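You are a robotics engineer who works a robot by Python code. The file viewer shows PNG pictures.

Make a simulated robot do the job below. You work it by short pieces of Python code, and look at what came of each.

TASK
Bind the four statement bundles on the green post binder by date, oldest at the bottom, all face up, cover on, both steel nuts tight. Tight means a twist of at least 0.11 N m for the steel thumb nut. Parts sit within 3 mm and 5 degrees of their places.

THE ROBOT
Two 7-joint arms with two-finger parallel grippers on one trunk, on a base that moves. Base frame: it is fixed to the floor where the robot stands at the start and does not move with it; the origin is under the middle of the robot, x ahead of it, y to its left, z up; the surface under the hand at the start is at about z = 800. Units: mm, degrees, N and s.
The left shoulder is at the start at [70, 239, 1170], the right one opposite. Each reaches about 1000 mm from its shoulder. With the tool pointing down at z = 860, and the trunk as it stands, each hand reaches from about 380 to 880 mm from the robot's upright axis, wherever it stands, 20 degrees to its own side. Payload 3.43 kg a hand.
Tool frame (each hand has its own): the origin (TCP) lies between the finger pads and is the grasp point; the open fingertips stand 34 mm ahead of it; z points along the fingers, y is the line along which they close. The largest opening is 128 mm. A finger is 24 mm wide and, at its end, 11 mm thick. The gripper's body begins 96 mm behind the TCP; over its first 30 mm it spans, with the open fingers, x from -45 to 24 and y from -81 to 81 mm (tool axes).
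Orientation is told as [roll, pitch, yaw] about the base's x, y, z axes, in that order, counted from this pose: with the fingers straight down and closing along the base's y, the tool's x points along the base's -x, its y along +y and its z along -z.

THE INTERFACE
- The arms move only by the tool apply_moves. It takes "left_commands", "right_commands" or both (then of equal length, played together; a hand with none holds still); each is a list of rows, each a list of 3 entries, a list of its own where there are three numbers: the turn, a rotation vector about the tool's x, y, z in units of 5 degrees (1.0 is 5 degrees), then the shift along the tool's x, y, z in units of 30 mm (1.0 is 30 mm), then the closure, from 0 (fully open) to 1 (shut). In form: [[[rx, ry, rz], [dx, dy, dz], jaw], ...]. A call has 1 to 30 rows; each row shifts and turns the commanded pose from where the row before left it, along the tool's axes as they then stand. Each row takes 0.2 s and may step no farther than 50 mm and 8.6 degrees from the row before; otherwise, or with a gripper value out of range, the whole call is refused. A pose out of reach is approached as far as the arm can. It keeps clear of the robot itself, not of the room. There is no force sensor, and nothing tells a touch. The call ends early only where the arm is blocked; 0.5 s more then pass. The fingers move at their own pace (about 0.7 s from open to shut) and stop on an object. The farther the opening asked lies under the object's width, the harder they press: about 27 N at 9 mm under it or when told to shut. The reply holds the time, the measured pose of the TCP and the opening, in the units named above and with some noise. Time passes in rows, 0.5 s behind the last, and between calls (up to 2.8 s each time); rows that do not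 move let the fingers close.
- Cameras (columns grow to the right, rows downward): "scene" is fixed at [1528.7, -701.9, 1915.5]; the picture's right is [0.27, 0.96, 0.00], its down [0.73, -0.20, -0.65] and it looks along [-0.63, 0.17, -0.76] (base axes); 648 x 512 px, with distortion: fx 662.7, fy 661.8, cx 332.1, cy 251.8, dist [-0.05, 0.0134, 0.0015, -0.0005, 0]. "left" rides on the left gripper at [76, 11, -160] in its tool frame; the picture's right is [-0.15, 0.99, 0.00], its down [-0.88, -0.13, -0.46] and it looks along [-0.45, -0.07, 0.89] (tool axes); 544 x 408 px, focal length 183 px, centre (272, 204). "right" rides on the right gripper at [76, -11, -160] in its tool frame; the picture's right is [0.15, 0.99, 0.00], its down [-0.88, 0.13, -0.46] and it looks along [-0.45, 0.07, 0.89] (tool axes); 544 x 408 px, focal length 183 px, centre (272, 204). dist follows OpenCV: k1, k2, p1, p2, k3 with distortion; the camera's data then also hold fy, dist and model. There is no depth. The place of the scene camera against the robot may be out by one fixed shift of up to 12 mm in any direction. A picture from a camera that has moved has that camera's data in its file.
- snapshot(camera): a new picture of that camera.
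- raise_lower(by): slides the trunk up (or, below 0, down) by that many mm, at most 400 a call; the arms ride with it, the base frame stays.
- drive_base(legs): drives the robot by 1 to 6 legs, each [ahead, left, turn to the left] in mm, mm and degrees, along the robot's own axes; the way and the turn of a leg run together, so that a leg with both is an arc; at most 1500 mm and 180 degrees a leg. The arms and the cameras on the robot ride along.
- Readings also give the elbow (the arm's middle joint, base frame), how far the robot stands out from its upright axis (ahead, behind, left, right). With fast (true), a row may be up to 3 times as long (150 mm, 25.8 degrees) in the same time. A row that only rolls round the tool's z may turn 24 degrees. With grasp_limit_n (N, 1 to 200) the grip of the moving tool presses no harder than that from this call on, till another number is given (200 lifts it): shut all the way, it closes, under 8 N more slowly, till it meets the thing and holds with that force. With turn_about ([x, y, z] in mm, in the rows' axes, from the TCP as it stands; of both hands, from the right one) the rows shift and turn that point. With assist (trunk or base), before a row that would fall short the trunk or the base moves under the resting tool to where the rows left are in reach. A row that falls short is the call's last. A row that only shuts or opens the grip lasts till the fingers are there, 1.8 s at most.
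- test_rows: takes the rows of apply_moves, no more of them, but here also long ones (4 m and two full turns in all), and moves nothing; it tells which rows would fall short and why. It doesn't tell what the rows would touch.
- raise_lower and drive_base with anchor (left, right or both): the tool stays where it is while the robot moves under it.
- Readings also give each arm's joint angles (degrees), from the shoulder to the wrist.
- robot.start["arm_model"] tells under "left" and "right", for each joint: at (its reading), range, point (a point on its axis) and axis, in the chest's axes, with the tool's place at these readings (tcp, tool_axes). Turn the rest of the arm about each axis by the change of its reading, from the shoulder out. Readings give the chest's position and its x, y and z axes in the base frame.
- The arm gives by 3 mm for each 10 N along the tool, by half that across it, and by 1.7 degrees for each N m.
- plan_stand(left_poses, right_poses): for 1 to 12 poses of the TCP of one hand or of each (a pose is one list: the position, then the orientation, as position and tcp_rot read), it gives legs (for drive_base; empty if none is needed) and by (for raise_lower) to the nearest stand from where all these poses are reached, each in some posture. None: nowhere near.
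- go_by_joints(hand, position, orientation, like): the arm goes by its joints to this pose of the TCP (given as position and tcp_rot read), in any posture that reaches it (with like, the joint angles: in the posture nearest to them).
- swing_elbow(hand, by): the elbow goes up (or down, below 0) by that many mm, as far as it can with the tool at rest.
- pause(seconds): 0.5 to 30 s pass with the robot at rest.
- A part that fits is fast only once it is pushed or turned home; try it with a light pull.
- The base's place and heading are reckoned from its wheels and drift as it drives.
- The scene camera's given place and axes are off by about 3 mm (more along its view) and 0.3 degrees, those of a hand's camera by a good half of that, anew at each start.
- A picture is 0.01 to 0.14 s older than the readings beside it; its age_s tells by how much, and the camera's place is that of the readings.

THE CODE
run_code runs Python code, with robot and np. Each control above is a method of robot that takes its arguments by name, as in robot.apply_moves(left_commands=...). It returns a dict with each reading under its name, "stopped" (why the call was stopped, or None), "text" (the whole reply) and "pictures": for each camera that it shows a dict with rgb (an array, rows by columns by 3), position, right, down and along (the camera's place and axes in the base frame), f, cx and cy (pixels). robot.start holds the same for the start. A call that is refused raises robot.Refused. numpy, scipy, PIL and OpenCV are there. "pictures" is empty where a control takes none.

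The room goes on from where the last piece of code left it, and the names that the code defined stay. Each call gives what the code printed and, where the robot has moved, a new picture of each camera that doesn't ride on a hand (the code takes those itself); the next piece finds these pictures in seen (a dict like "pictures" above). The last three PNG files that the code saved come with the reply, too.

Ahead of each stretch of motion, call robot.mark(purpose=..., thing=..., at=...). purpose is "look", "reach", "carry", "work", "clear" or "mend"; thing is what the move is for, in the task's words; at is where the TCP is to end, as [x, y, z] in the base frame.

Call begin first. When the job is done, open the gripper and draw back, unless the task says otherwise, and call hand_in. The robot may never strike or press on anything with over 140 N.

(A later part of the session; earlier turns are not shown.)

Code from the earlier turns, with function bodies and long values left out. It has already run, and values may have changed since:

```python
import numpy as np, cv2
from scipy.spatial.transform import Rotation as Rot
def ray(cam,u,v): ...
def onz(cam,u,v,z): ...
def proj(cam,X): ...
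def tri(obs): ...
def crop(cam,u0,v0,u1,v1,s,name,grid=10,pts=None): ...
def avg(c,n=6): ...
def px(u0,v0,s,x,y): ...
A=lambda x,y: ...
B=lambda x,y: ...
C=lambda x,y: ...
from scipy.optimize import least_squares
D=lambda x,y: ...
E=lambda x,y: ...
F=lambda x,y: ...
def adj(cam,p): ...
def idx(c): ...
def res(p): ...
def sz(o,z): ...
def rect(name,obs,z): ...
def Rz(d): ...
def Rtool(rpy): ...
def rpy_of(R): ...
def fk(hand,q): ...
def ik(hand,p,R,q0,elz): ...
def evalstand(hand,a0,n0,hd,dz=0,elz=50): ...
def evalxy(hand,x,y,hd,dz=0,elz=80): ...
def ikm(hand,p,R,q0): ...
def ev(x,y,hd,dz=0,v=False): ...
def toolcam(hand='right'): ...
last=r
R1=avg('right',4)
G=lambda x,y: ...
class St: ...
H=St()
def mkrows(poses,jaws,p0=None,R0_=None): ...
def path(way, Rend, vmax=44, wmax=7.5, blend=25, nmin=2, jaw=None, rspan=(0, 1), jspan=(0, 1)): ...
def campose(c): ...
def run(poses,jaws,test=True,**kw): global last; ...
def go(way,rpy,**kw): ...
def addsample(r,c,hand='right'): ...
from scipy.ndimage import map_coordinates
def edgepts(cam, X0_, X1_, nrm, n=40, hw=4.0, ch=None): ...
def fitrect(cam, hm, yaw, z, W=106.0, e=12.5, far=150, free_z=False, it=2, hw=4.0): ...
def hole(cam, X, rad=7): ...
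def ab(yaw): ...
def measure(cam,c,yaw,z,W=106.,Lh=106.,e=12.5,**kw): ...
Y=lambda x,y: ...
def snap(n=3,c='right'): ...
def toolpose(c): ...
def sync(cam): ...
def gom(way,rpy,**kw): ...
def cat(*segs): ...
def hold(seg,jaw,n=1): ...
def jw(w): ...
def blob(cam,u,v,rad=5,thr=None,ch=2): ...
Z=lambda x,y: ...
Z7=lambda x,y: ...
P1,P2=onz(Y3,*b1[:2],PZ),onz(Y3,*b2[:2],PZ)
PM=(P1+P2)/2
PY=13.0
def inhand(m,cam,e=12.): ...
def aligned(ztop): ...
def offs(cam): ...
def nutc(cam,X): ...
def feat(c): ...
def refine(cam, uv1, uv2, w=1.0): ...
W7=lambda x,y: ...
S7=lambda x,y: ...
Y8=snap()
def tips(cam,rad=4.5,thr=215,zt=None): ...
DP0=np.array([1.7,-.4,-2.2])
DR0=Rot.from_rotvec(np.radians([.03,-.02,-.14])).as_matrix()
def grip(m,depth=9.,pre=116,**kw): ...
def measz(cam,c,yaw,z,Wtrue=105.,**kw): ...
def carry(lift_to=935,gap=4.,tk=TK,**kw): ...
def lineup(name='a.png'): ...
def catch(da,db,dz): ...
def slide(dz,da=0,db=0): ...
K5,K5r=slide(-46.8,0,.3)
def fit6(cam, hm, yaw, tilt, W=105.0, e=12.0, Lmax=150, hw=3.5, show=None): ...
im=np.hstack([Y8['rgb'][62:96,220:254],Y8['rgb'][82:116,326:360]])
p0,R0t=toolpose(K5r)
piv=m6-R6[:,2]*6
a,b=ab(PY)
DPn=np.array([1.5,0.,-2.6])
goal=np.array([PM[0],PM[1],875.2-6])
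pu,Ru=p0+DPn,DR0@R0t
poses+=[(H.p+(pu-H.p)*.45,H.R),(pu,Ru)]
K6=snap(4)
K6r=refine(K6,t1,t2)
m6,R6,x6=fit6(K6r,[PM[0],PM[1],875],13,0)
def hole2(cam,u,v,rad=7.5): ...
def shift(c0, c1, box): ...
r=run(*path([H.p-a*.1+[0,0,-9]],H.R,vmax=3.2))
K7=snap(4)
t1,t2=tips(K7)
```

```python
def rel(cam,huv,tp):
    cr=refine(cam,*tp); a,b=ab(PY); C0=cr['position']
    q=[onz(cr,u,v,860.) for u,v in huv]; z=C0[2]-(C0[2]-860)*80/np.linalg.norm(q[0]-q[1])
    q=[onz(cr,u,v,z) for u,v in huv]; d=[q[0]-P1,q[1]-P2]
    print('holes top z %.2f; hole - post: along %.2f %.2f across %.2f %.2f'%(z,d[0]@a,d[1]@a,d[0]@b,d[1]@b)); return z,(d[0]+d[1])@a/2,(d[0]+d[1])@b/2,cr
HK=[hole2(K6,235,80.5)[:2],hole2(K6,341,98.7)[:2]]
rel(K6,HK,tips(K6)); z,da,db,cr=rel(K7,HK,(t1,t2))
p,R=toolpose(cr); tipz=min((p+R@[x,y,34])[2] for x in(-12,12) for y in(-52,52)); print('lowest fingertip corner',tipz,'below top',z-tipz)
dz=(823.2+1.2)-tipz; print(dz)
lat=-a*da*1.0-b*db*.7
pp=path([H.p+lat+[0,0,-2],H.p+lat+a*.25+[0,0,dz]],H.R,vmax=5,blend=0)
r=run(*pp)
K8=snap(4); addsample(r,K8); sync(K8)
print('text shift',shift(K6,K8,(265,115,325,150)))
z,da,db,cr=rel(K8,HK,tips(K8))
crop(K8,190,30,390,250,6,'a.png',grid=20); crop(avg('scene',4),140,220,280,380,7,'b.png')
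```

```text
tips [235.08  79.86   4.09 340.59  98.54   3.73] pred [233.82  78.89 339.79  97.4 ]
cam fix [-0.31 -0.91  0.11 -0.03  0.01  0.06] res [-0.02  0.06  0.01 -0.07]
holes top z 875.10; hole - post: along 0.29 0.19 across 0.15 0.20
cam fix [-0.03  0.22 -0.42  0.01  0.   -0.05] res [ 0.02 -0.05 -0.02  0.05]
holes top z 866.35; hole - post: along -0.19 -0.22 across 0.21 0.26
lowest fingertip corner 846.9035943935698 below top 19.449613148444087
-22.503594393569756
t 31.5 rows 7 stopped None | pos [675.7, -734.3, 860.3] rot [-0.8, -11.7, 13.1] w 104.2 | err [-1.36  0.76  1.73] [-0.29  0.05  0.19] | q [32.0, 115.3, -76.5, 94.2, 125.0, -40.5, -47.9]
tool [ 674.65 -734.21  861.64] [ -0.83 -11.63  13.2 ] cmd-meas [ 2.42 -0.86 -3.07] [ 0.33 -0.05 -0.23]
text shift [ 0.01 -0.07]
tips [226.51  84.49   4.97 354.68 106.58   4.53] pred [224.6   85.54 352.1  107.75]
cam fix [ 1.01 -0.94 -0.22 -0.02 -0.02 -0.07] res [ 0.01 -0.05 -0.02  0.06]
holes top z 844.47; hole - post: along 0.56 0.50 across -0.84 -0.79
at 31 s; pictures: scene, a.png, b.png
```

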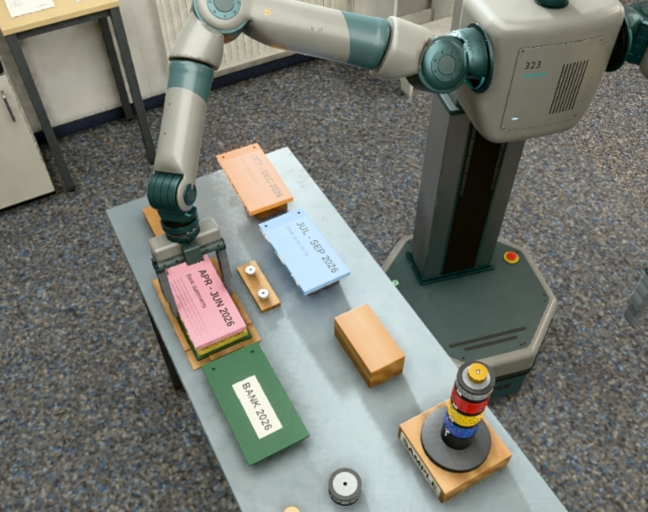

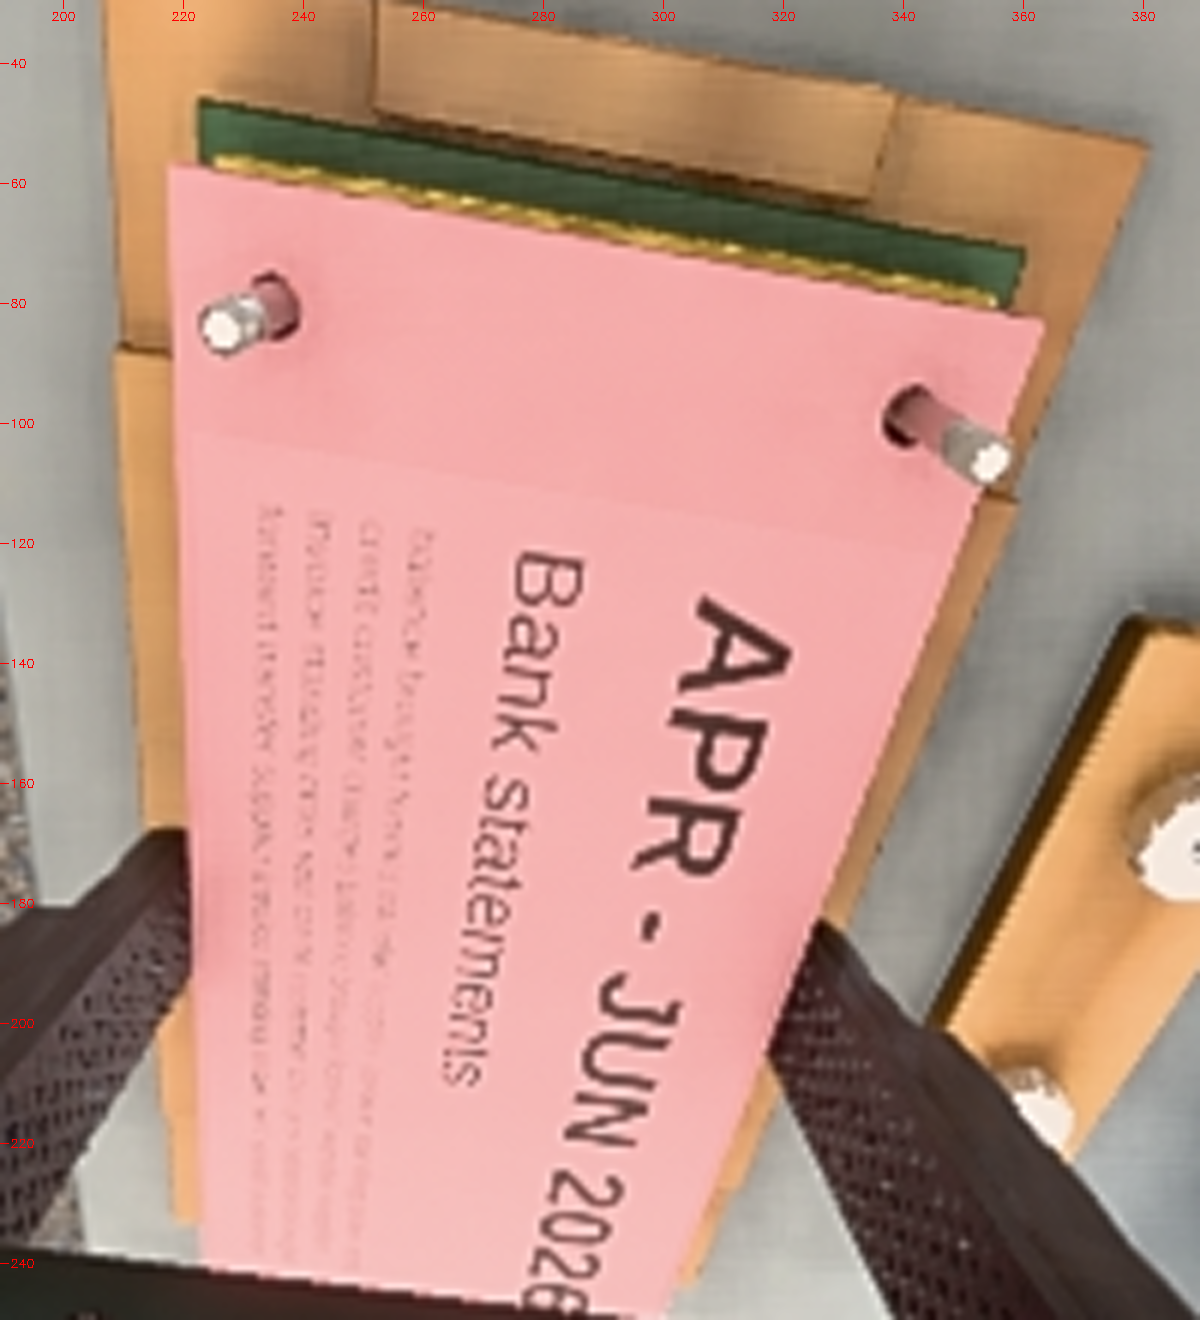

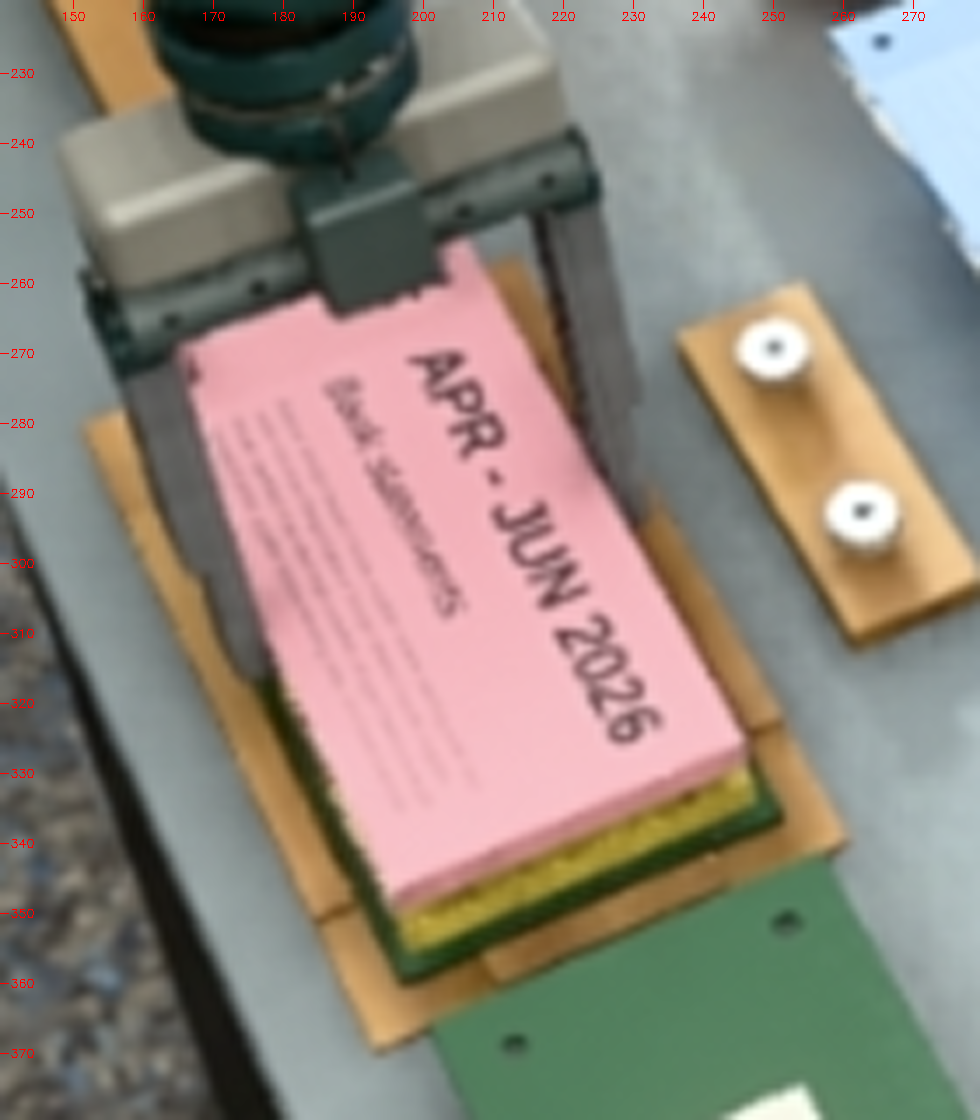

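```python
q1=H.p-a*.45+b*.7+[0,0,-3]; q2=q1+[0,0,-2.5]
r=run([(q1,H.R),(q2,H.R),(q2,H.R)],[1,1,1])
K9=snap(3); z,da,db,cr=rel(K9,HK,tips(K9)); print('text shift',shift(K6,K9,(265,115,325,150)))
robot.mark(purpose='clear',thing='APR-JUN 2026 statement bundle',at=[678,-734,925])
r=run([(H.p,H.R)],[0.])
K10=snap(4); addsample(r,K10); sync(K10)
t1,t2=tips(K10); K10r=refine(K10,t1,t2)
crop(K10,190,30,390,250,6,'a.png',grid=20); crop(avg('scene',4),140,220,280,380,7,'b.png')
m6,R6,x6=fit6(K10r,[PM[0],PM[1],835.2],13,0,hw=2.5); print('rel posts',(m6-PM)@a,(m6-PM)@b)
```

```text
t 32.5 rows 3 stopped None | pos [674.7, -735.6, 856.7] rot [-0.6, -11.7, 12.8] w 104.2 | err [-1.77 -1.12  3.63] [-0.09  0.05 -0.11] | q [32.3, 114.8, -77.1, 94.0, 125.3, -40.2, -48.2]
tips [222.92  86.34   5.15 355.22 108.84   4.65] pred [220.88  87.78 353.5  110.14]
cam fix [ 0.91 -0.77  0.73 -0.02 -0.02  0.03] res [-0.03  0.03  0.01 -0.02]
holes top z 839.65; hole - post: along 0.05 0.17 across 0.30 0.36
text shift [ 0.03 -0.06]
t 33.2 rows 1 stopped None | pos [674.7, -734.8, 857.1] rot [-0.5, -11.7, 12.8] w 127.7 | err [-1.77 -0.32  4.03] [ 0.01  0.05 -0.11] | q [32.3, 114.8, -77.3, 93.9, 125.3, -40.2, -48.3]
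tool [ 675.82 -735.09  855.7 ] [ -0.53 -11.86  12.97] cmd-meas [ 0.64  0.61 -2.64] [-0.01  0.11 -0.05]
tips [221.5   87.41   5.43 354.64 109.64   4.91] pred [223.51  85.64 357.37 108.36]
cam fix [-1.2   0.9   0.17  0.03  0.03 -0.06] res [ 0.01 -0.06  0.    0.05]
hole mid [ 587.45 -754.7   834.91] yaw 12.87 tilt 0.42 roll 0.04 rms 0.24 [30, 30, 30, 30, 30]
rel posts -0.7077168280884413 0.8866811191816638
at 33 s; pictures: scene, a.png, b.png
```

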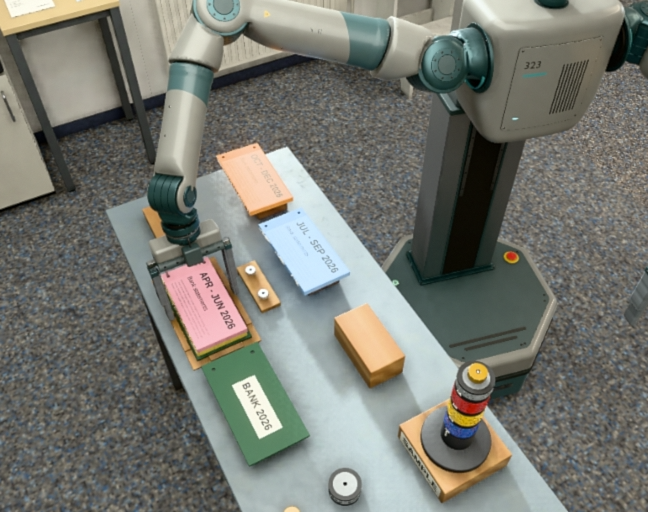

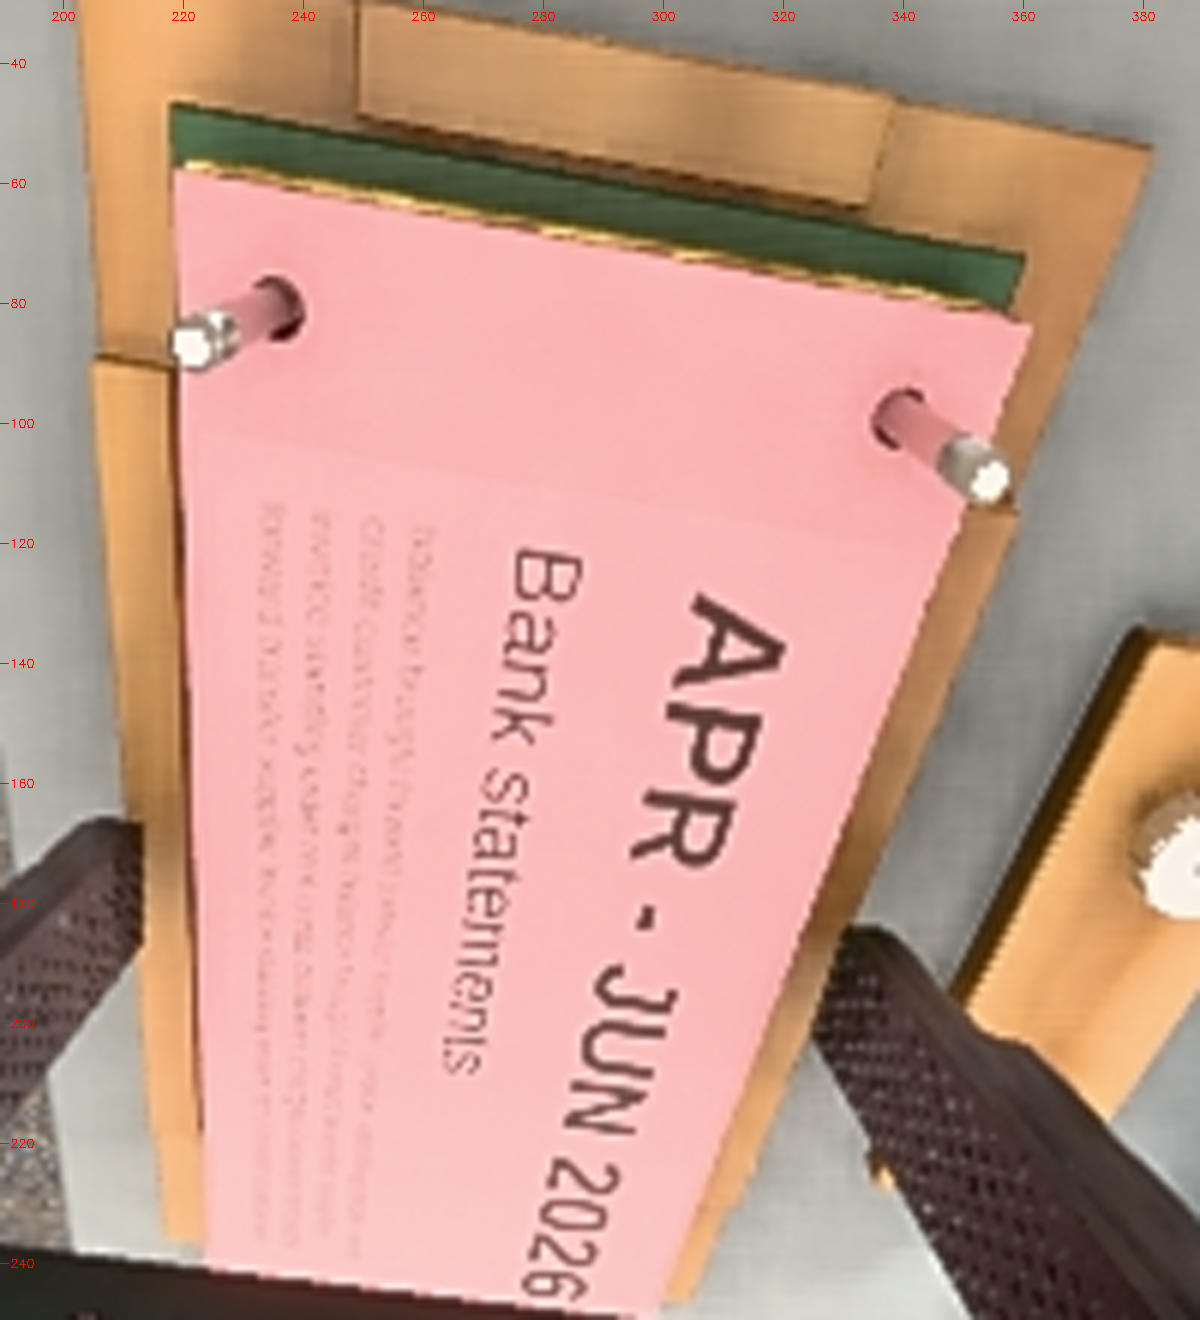

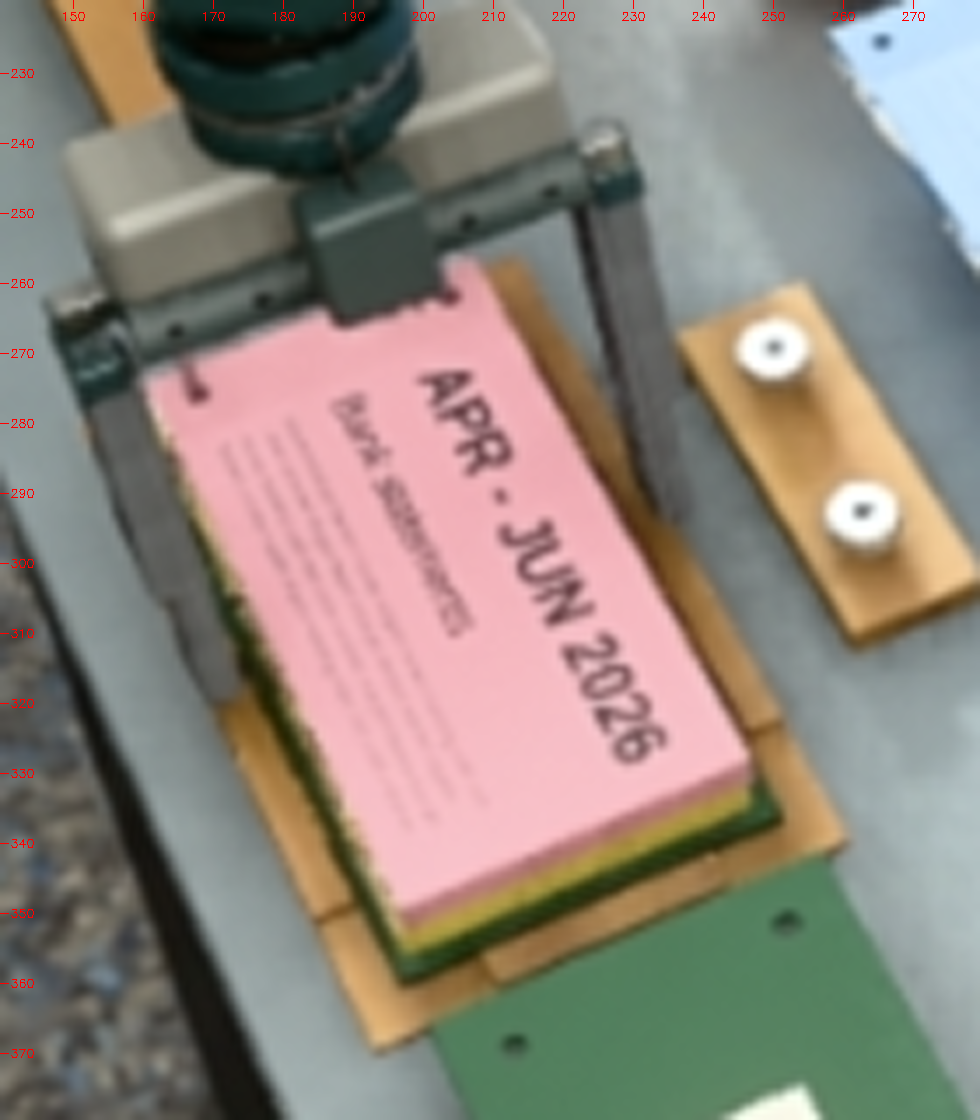

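```python
H.dp,H.dR=DP0.copy(),DR0.copy()
c=np.array([627.0,-511.0,874.2]); st_=H.p-H.dp
robot.mark(purpose='reach',thing='JUL-SEP 2026 statement bundle',at=[627,-511,899])
s=gom([st_+[0,0,78],c+[0,0,66],c+[0,0,48]],[0,0,14.1],blend=25,rspan=(.1,.8))
print(np.array([q[0] for q in s[0]]))
r=run(*s)
B1=snap(); addsample(r,B1); p,R=sync(B1)
mB=measz(B1,c,14.1,874.2,Lh=105,e=12)
crop(B1,140,30,400,260,6,'a.png',grid=20,pts=mB['uv'])
crop(avg('scene',4),140,220,280,380,7,'b.png')
```

```text
[[ 676.47 -734.48  862.51]
 [ 676.47 -734.48  890.86]
 [ 675.31 -729.1   926.71]
 [ 667.56 -692.89  932.36]
 [ 658.86 -652.26  933.62]
 [ 650.16 -611.63  934.88]
 [ 641.46 -571.    936.15]
 [ 632.91 -531.04  937.08]
 [ 629.07 -513.14  927.61]
 [ 628.7  -511.4   920.  ]]
t 35.7 rows 10 stopped None | pos [626.5, -510.5, 923.9] rot [0.0, -0.1, 14.1] w 127.7 | err [-2.2  0.9  3.9] [-0.02 -0.07  0.14] | q [9.6, 134.9, -60.4, 137.5, 99.4, -29.6, -1.6]
tool [ 625.99 -511.48  921.79] [-0.11 -0.09 14.21] cmd-meas [ 2.71  0.08 -1.79] [ 0.11  0.09 -0.25]
edge mid [ 524.97 -536.42] yaw 14.08 W 104.28 rms 0.19 edge angles [14.04 14.06 14.1 ] [40, 80, 80]
holes [ 546.18 -572.08  874.2 ] [ 526.82 -494.91  874.2 ] dia 6.68 6.8 spacing 79.56 yaw 14.09 from edge 11.89 side 0.03 centre [ 626.82 -510.87  874.2 ]
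top z 872.7851839272475
edge mid [ 524.77 -536.39] yaw 14.08 W 105.01 rms 0.19 edge angles [14.04 14.06 14.11] [40, 80, 80]
holes [ 546.12 -572.29  872.79] [ 526.63 -494.6   872.79] dia 6.72 6.84 spacing 80.10 yaw 14.09 from edge 11.97 side 0.03 centre [ 626.61 -510.84  872.79]
at 36 s; pictures: scene, a.png, b.png
```

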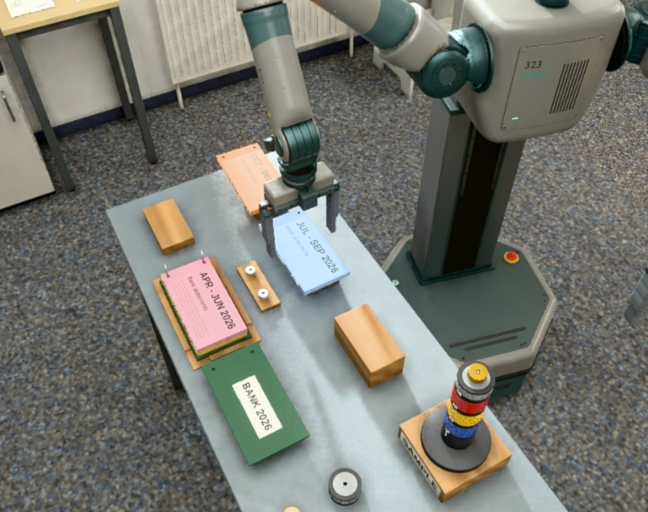

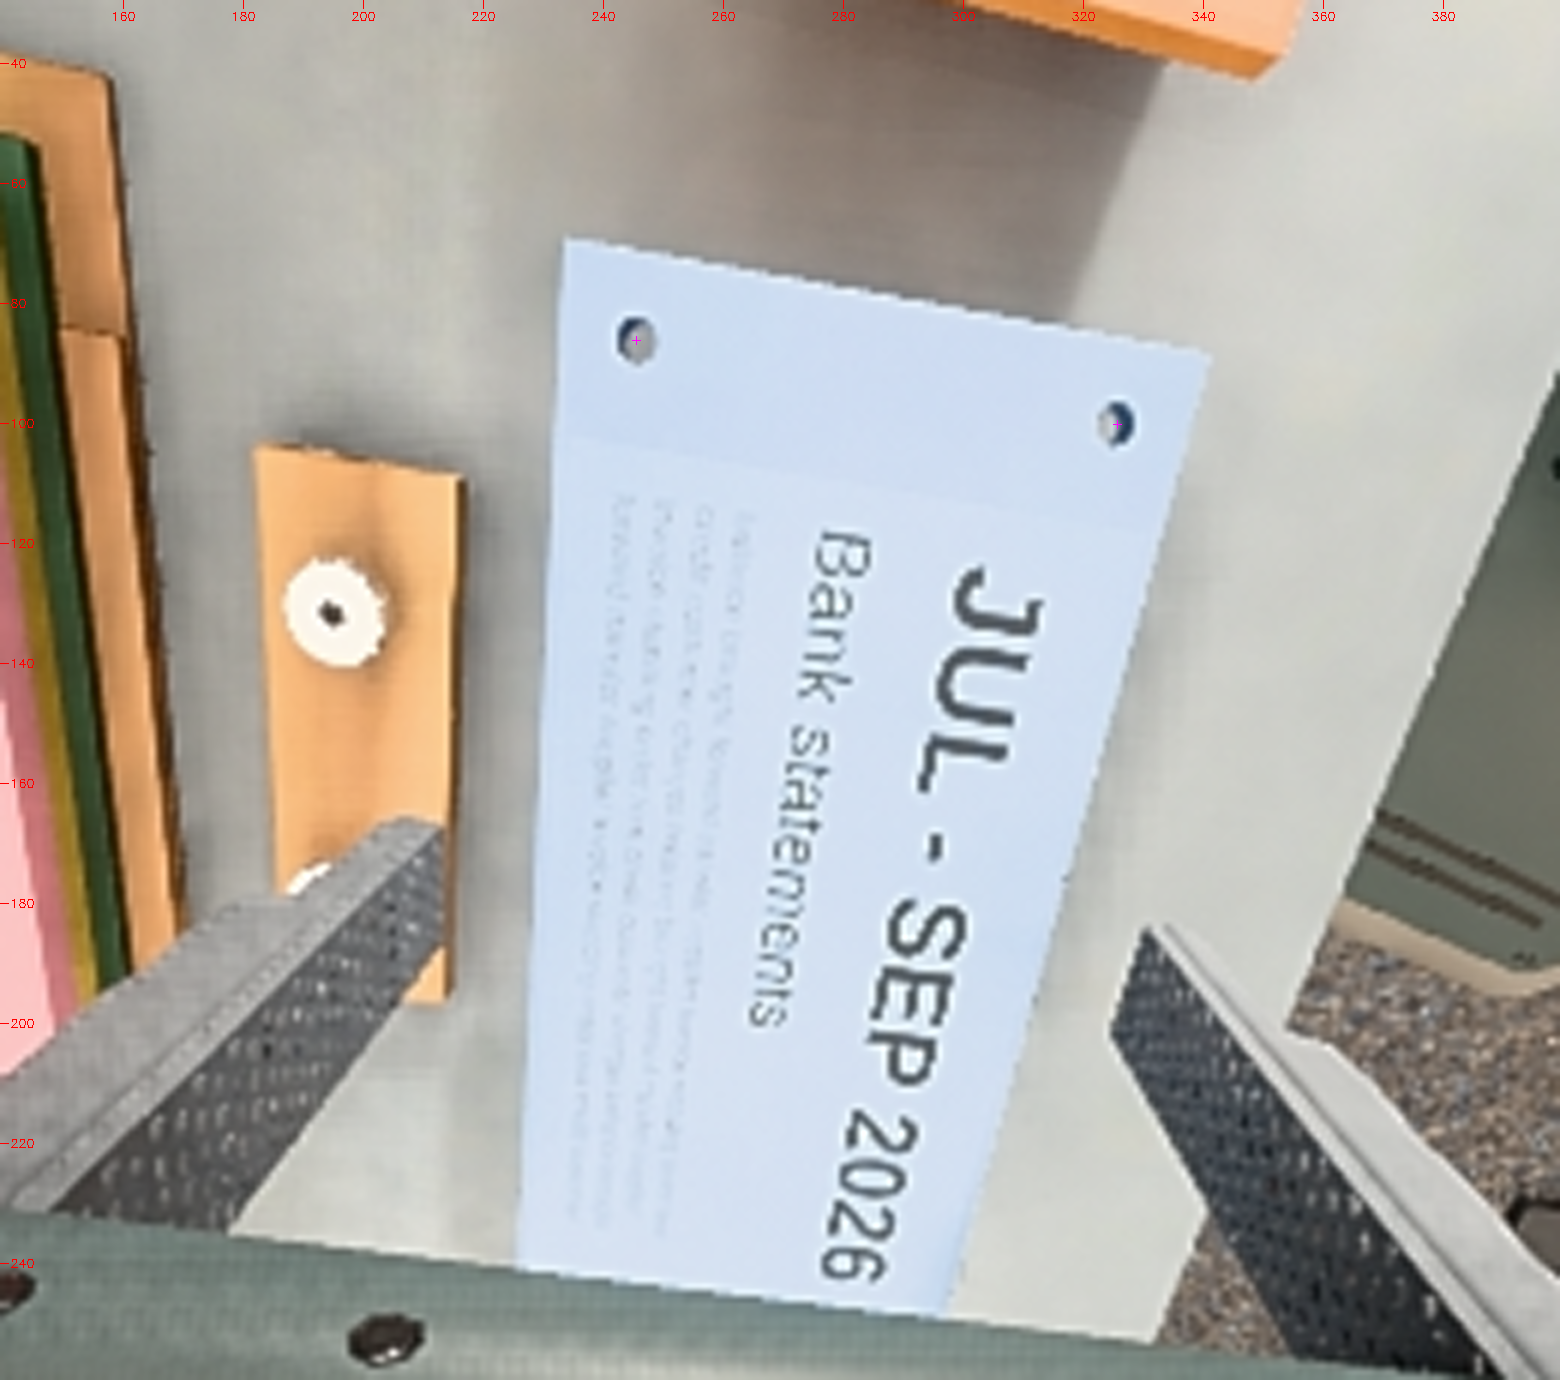

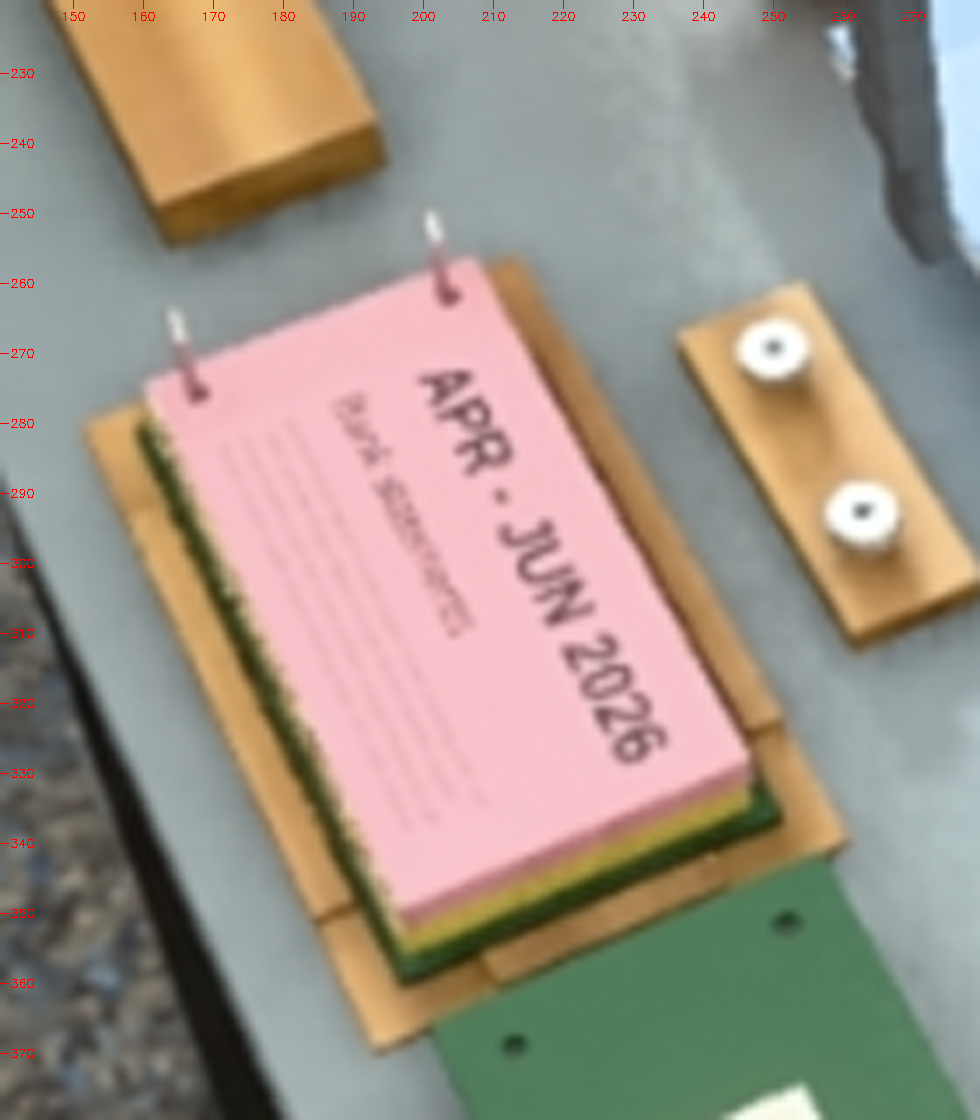

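```python
B2,p=grip(mB)
mB2=measz(B2,p,14.1,p[2]-25,Lh=105,e=12,far=70); inhand(mB2,B2)
crop(B2,180,50,380,250,5,'b.png',grid=20)
if 103.5<last['right_width']<105.5 and abs(H.hm[2]-25)<2 and abs(H.hm[0]-93)<3:
    robot.mark(purpose='carry',thing='JUL-SEP 2026 statement bundle',at=[679,-734,872])
    H.dp=DP0.copy()
    r=carry(lift_to=938,gap=3.5)
    B3,B3r=lineup()
    print('text shift',shift(B2,B3,(265,115,325,150)))
```

```text
t 37.4 rows 3 stopped None | pos [627.5, -511.1, 899.2] rot [0.4, 0.0, 14.2] w 104.7 | err [-1.82 -0.33  3.21] [ 0.32 -0.02  0.31] | q [6.1, 132.0, -60.5, 136.9, 93.5, -27.0, 3.5]
tool [ 627.31 -510.46  900.01] [ 0.41 -0.01 14.26] cmd-meas [ 2.   -0.31 -4.01] [-0.33 -0.05 -0.37]
edge mid [ 525.44 -536.12] yaw 14.10 W 104.79 rms 0.17 edge angles [14.16 14.1  13.92] [40, 40, 40]
holes [ 546.84 -571.97  875.01] [ 527.16 -494.3   875.01] dia 6.78 6.58 spacing 80.12 yaw 14.22 from edge 11.94 side 0.08 centre [ 627.28 -510.55  875.01]
top z 874.7664648646557
edge mid [ 525.4  -536.12] yaw 14.10 W 104.93 rms 0.17 edge angles [14.16 14.1  13.92] [40, 40, 40]
holes [ 546.83 -572.01  874.77] [ 527.13 -494.24  874.77] dia 6.79 6.59 spacing 80.23 yaw 14.21 from edge 11.96 side 0.08 centre [ 627.24 -510.54  874.77]
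holes in hand [93.12  0.05 25.22] dyaw -0.1537449467990175
[[ 629.28 -510.79  904.43]
 [ 629.52 -512.44  928.12]
 [ 635.96 -540.68  935.6 ]
 [ 669.22 -685.53  933.66]
 [ 677.37 -721.03  932.79]
 [ 680.39 -734.18  920.77]
 [ 680.53 -734.77  912.92]]
t 39.9 rows 10 stopped None | pos [678.4, -733.5, 914.4] rot [0.2, -0.1, 13.2] w 104.7 | err [-2.13  1.27  1.48] [ 0.18 -0.07  0.19] | q [17.9, 118.1, -60.4, 93.4, 121.4, -52.7, -40.2]
nut says camera is off by [-0.82  0.45  0.  ]
tool [ 678.97 -734.65  914.18] [ 0.22 -0.1  13.3 ] cmd-meas [ 1.56 -0.12 -1.27] [-0.21  0.03 -0.28]
holes - posts: along -0.10 across -0.49 yaw 0.14 top z 888.80
text shift [ 0.05 -0.07]
at 40 s; pictures: scene, b.png, a.png
```

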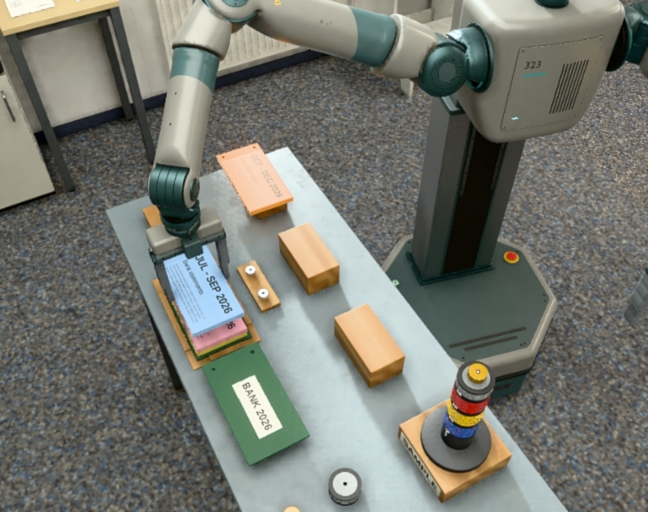

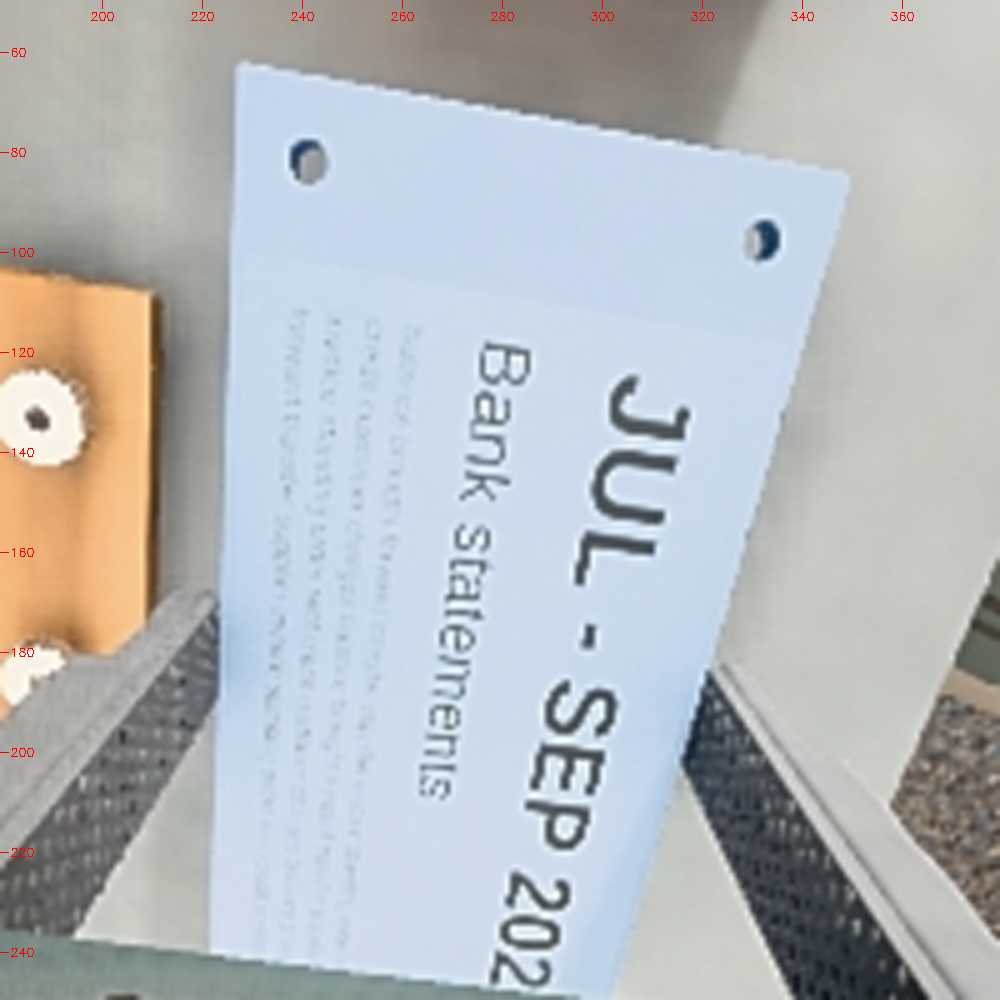

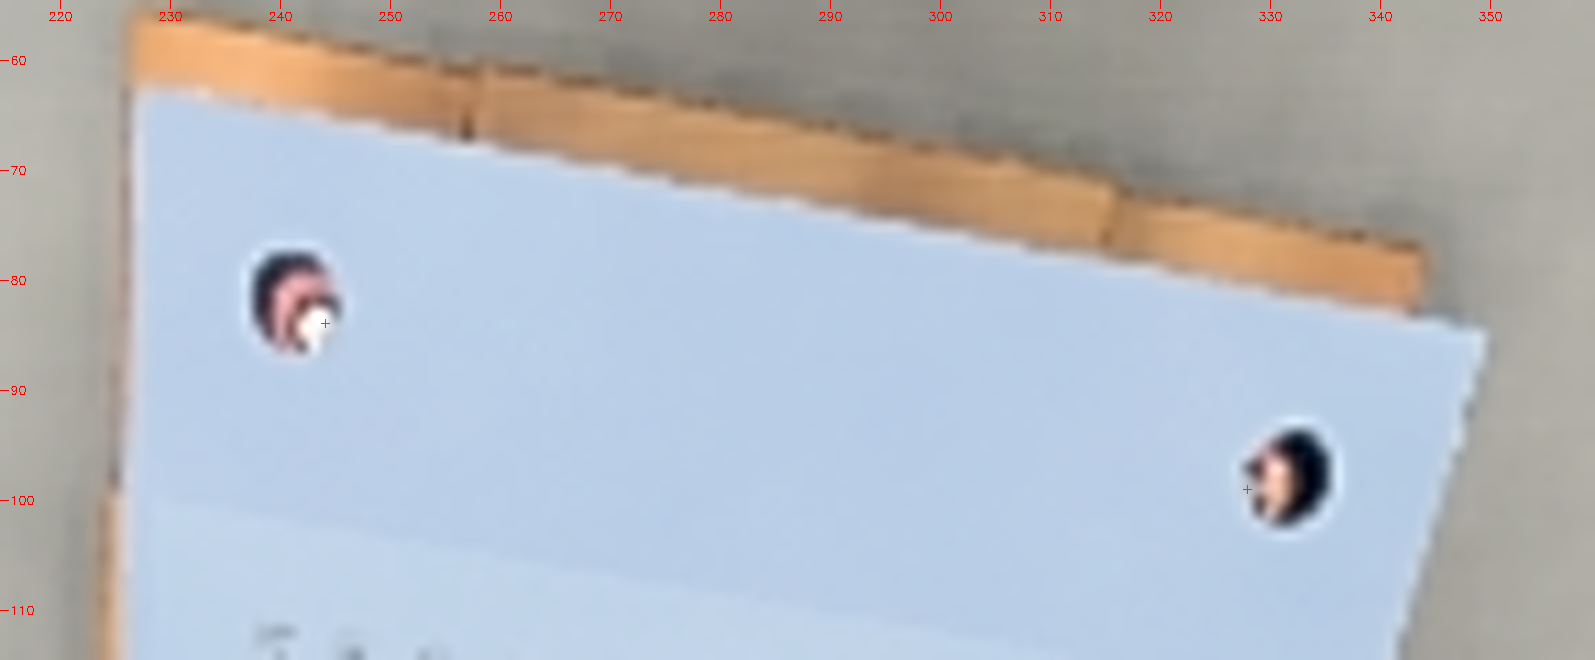

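```python
def ease(dz,da=0,db=0,v=4.):
    a,b=ab(PY); lat=a*da+b*db; n=int(np.ceil(abs(dz)/v))
    w=np.ones(n); 
    if n>2: w[0]=.6
    z=np.cumsum(w)/w.sum()*dz
    return run([(H.p+lat+[0,0,q],H.R) for q in z],[H.jaw]*n)
def check(ref,huv,box=(265,115,325,150),big=False):
    c=snap(4); addsample(last,c); tp=tips(c); out=rel(c,huv,tp); print('text shift',shift(ref,c,box))
    if big: crop(c,190,30,390,250,6,'a.png',grid=20); crop(avg('scene',4),140,220,280,380,7,'b.png')
    else: crop(c,215,55,370,115,10,'a.png',pts=[t[:2] for t in tp]+list(huv))
    return (c,)+out
def holeuv(cam):
    p,R=toolpose(cam); a,b=ab(rpy_of(R)[2]+H.dyaw); return [tuple(x) for x in proj(cam,[p+R@H.hm-b*40,p+R@H.hm+b*40])]
HB=holeuv(B2); print(HB,mB2['uv'])
r=ease(-12.3,.4,.2)
B4,z,da,db,cr=check(B3,HB)
print(hole2(B4,*HB[0],rad=7),hole2(B4,*HB[1],rad=7))
```

```text
[(np.float64(241.21789535608488), np.float64(81.62677333673527)), (np.float64(332.0066027031877), np.float64(97.71989463222668))] [(np.float64(241.13510086069897), np.float64(81.72928509988093)), (np.float64(332.20754738168483), np.float64(97.65705095409663))]
t 41.1 rows 4 stopped None | pos [678.3, -734.0, 903.4] rot [0.2, -0.1, 13.2] w 104.7 | err [-2.57  0.48  2.78] [ 0.18 -0.07  0.19] | q [17.8, 117.3, -61.0, 93.3, 120.8, -51.7, -39.9]
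tips [242.02  83.53   3.37 330.99  99.12   2.81] pred [243.37  83.76 331.66  99.36]
cam fix [-0.25  0.85 -1.03  0.02  0.   -0.03] res [ 0.06 -0.03 -0.05  0.02]
holes top z 877.50; hole - post: along -0.93 -0.90 across -0.35 -0.29
text shift [ 0.02 -0.  ]
(241.0987975291711, 81.83466515174278, np.float64(8.136857890256438)) (331.6809510005645, 97.94614218626505, np.float64(7.9944141020677195))
at 41 s; pictures: scene, a.png
```

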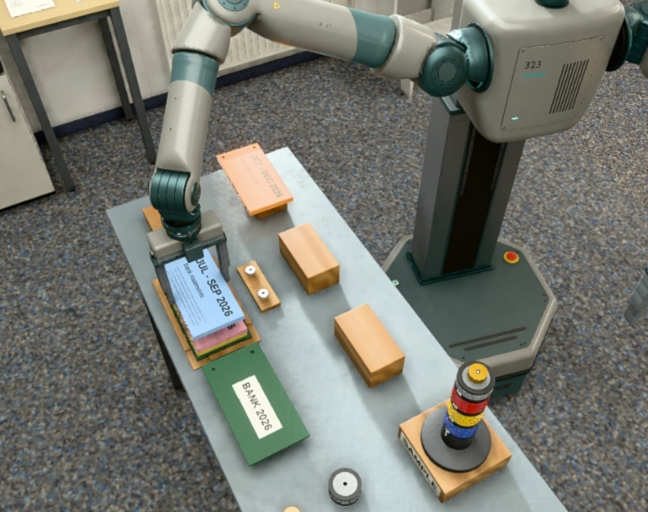

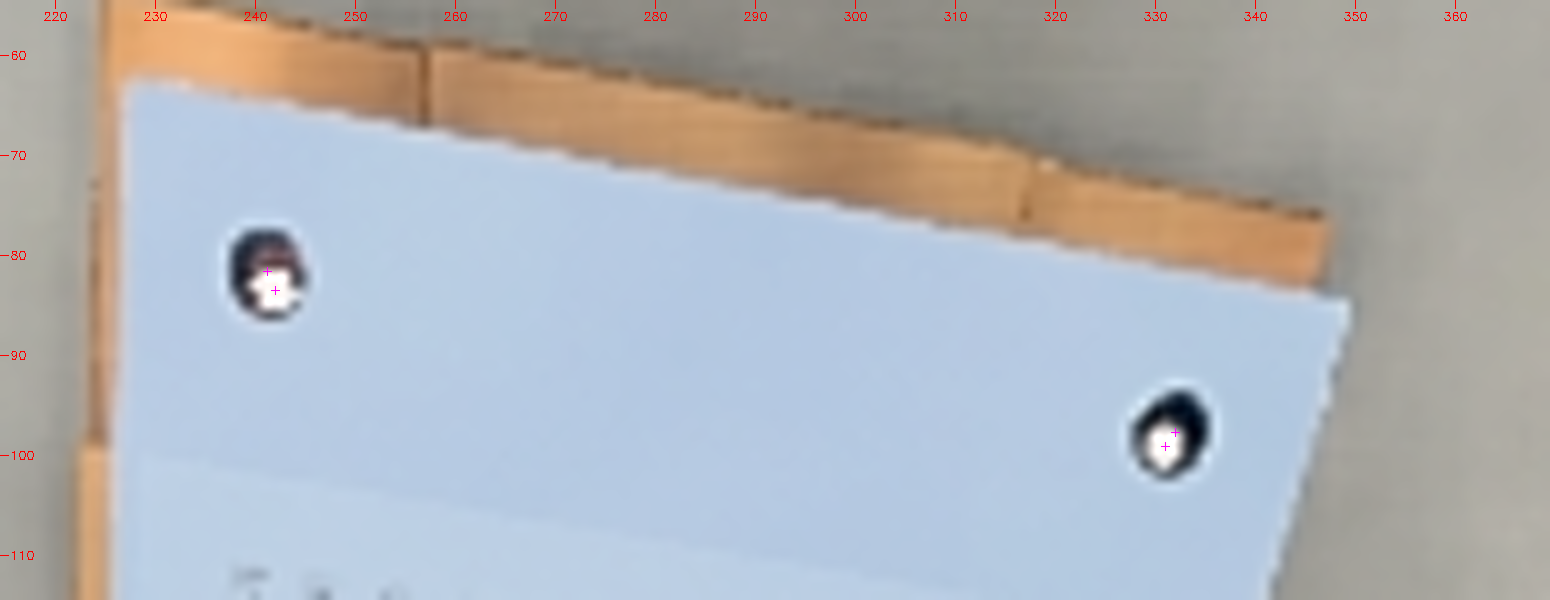

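```python
def pass_(da,db,zs=(-.5,-2.5,-5.5,-9,-12)):
    a,b=ab(PY); lat=a*da+b*db
    return run([(H.p+lat+[0,0,q],H.R) for q in zs],[H.jaw]*len(zs))
r=pass_(1.0,.3)
B5,z,da,db,cr=check(B3,HB)
```

```text
t 42.4 rows 5 stopped None | pos [680.3, -734.0, 891.3] rot [0.2, -0.1, 13.2] w 104.7 | err [-1.48 -0.03  2.68] [ 0.18 -0.07  0.19] | q [17.4, 116.1, -61.3, 93.1, 120.0, -50.8, -39.3]
tips [239.84  79.15   4.24 335.67  96.37   3.32] pred [240.77  79.2  336.67  96.46]
cam fix [-0.2   0.67  0.19  0.02  0.01 -0.01] res [ 0.   -0.01  0.01  0.01]
holes top z 864.86; hole - post: along 0.65 0.53 across -0.19 -0.13
text shift [ 0.02 -0.02]
at 42 s; pictures: scene, a.png
```

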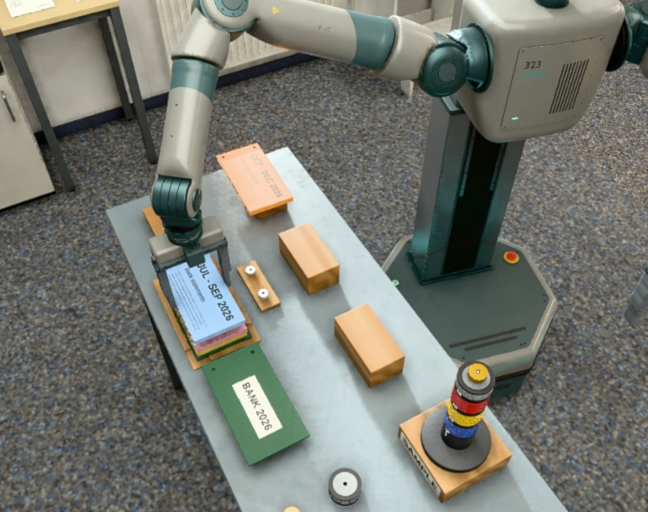

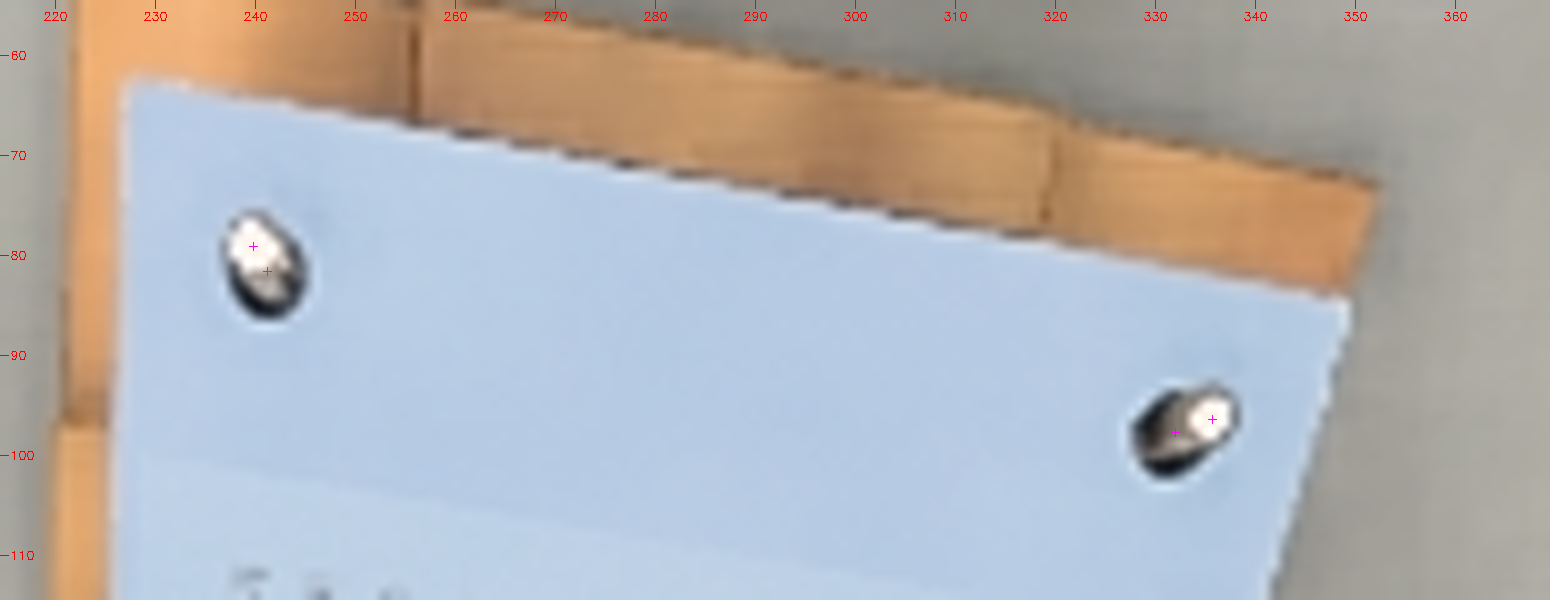

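```python
r=ease(-19.2,-.4,.1,v=5)
B6,z,da,db,cr=check(B3,HB,big=True)
```

```text
t 43.7 rows 4 stopped None | pos [678.7, -734.2, 872.9] rot [0.2, 0.0, 13.2] w 104.7 | err [-2.67 -0.24  3.48] [0.18 0.03 0.19] | q [17.1, 114.6, -62.2, 92.8, 119.0, -49.3, -38.7]
tips [235.23  76.18   4.89 342.47  95.49   3.45] pred [238.03  76.27 345.01  95.58]
cam fix [-0.63  1.69 -0.17  0.05  0.02 -0.01] res [ 0.03 -0.01  0.    0.01]
holes top z 846.70; hole - post: along 0.08 -0.00 across 0.33 0.38
text shift [ 0.02 -0.02]
at 44 s; pictures: scene, a.png, b.png
```

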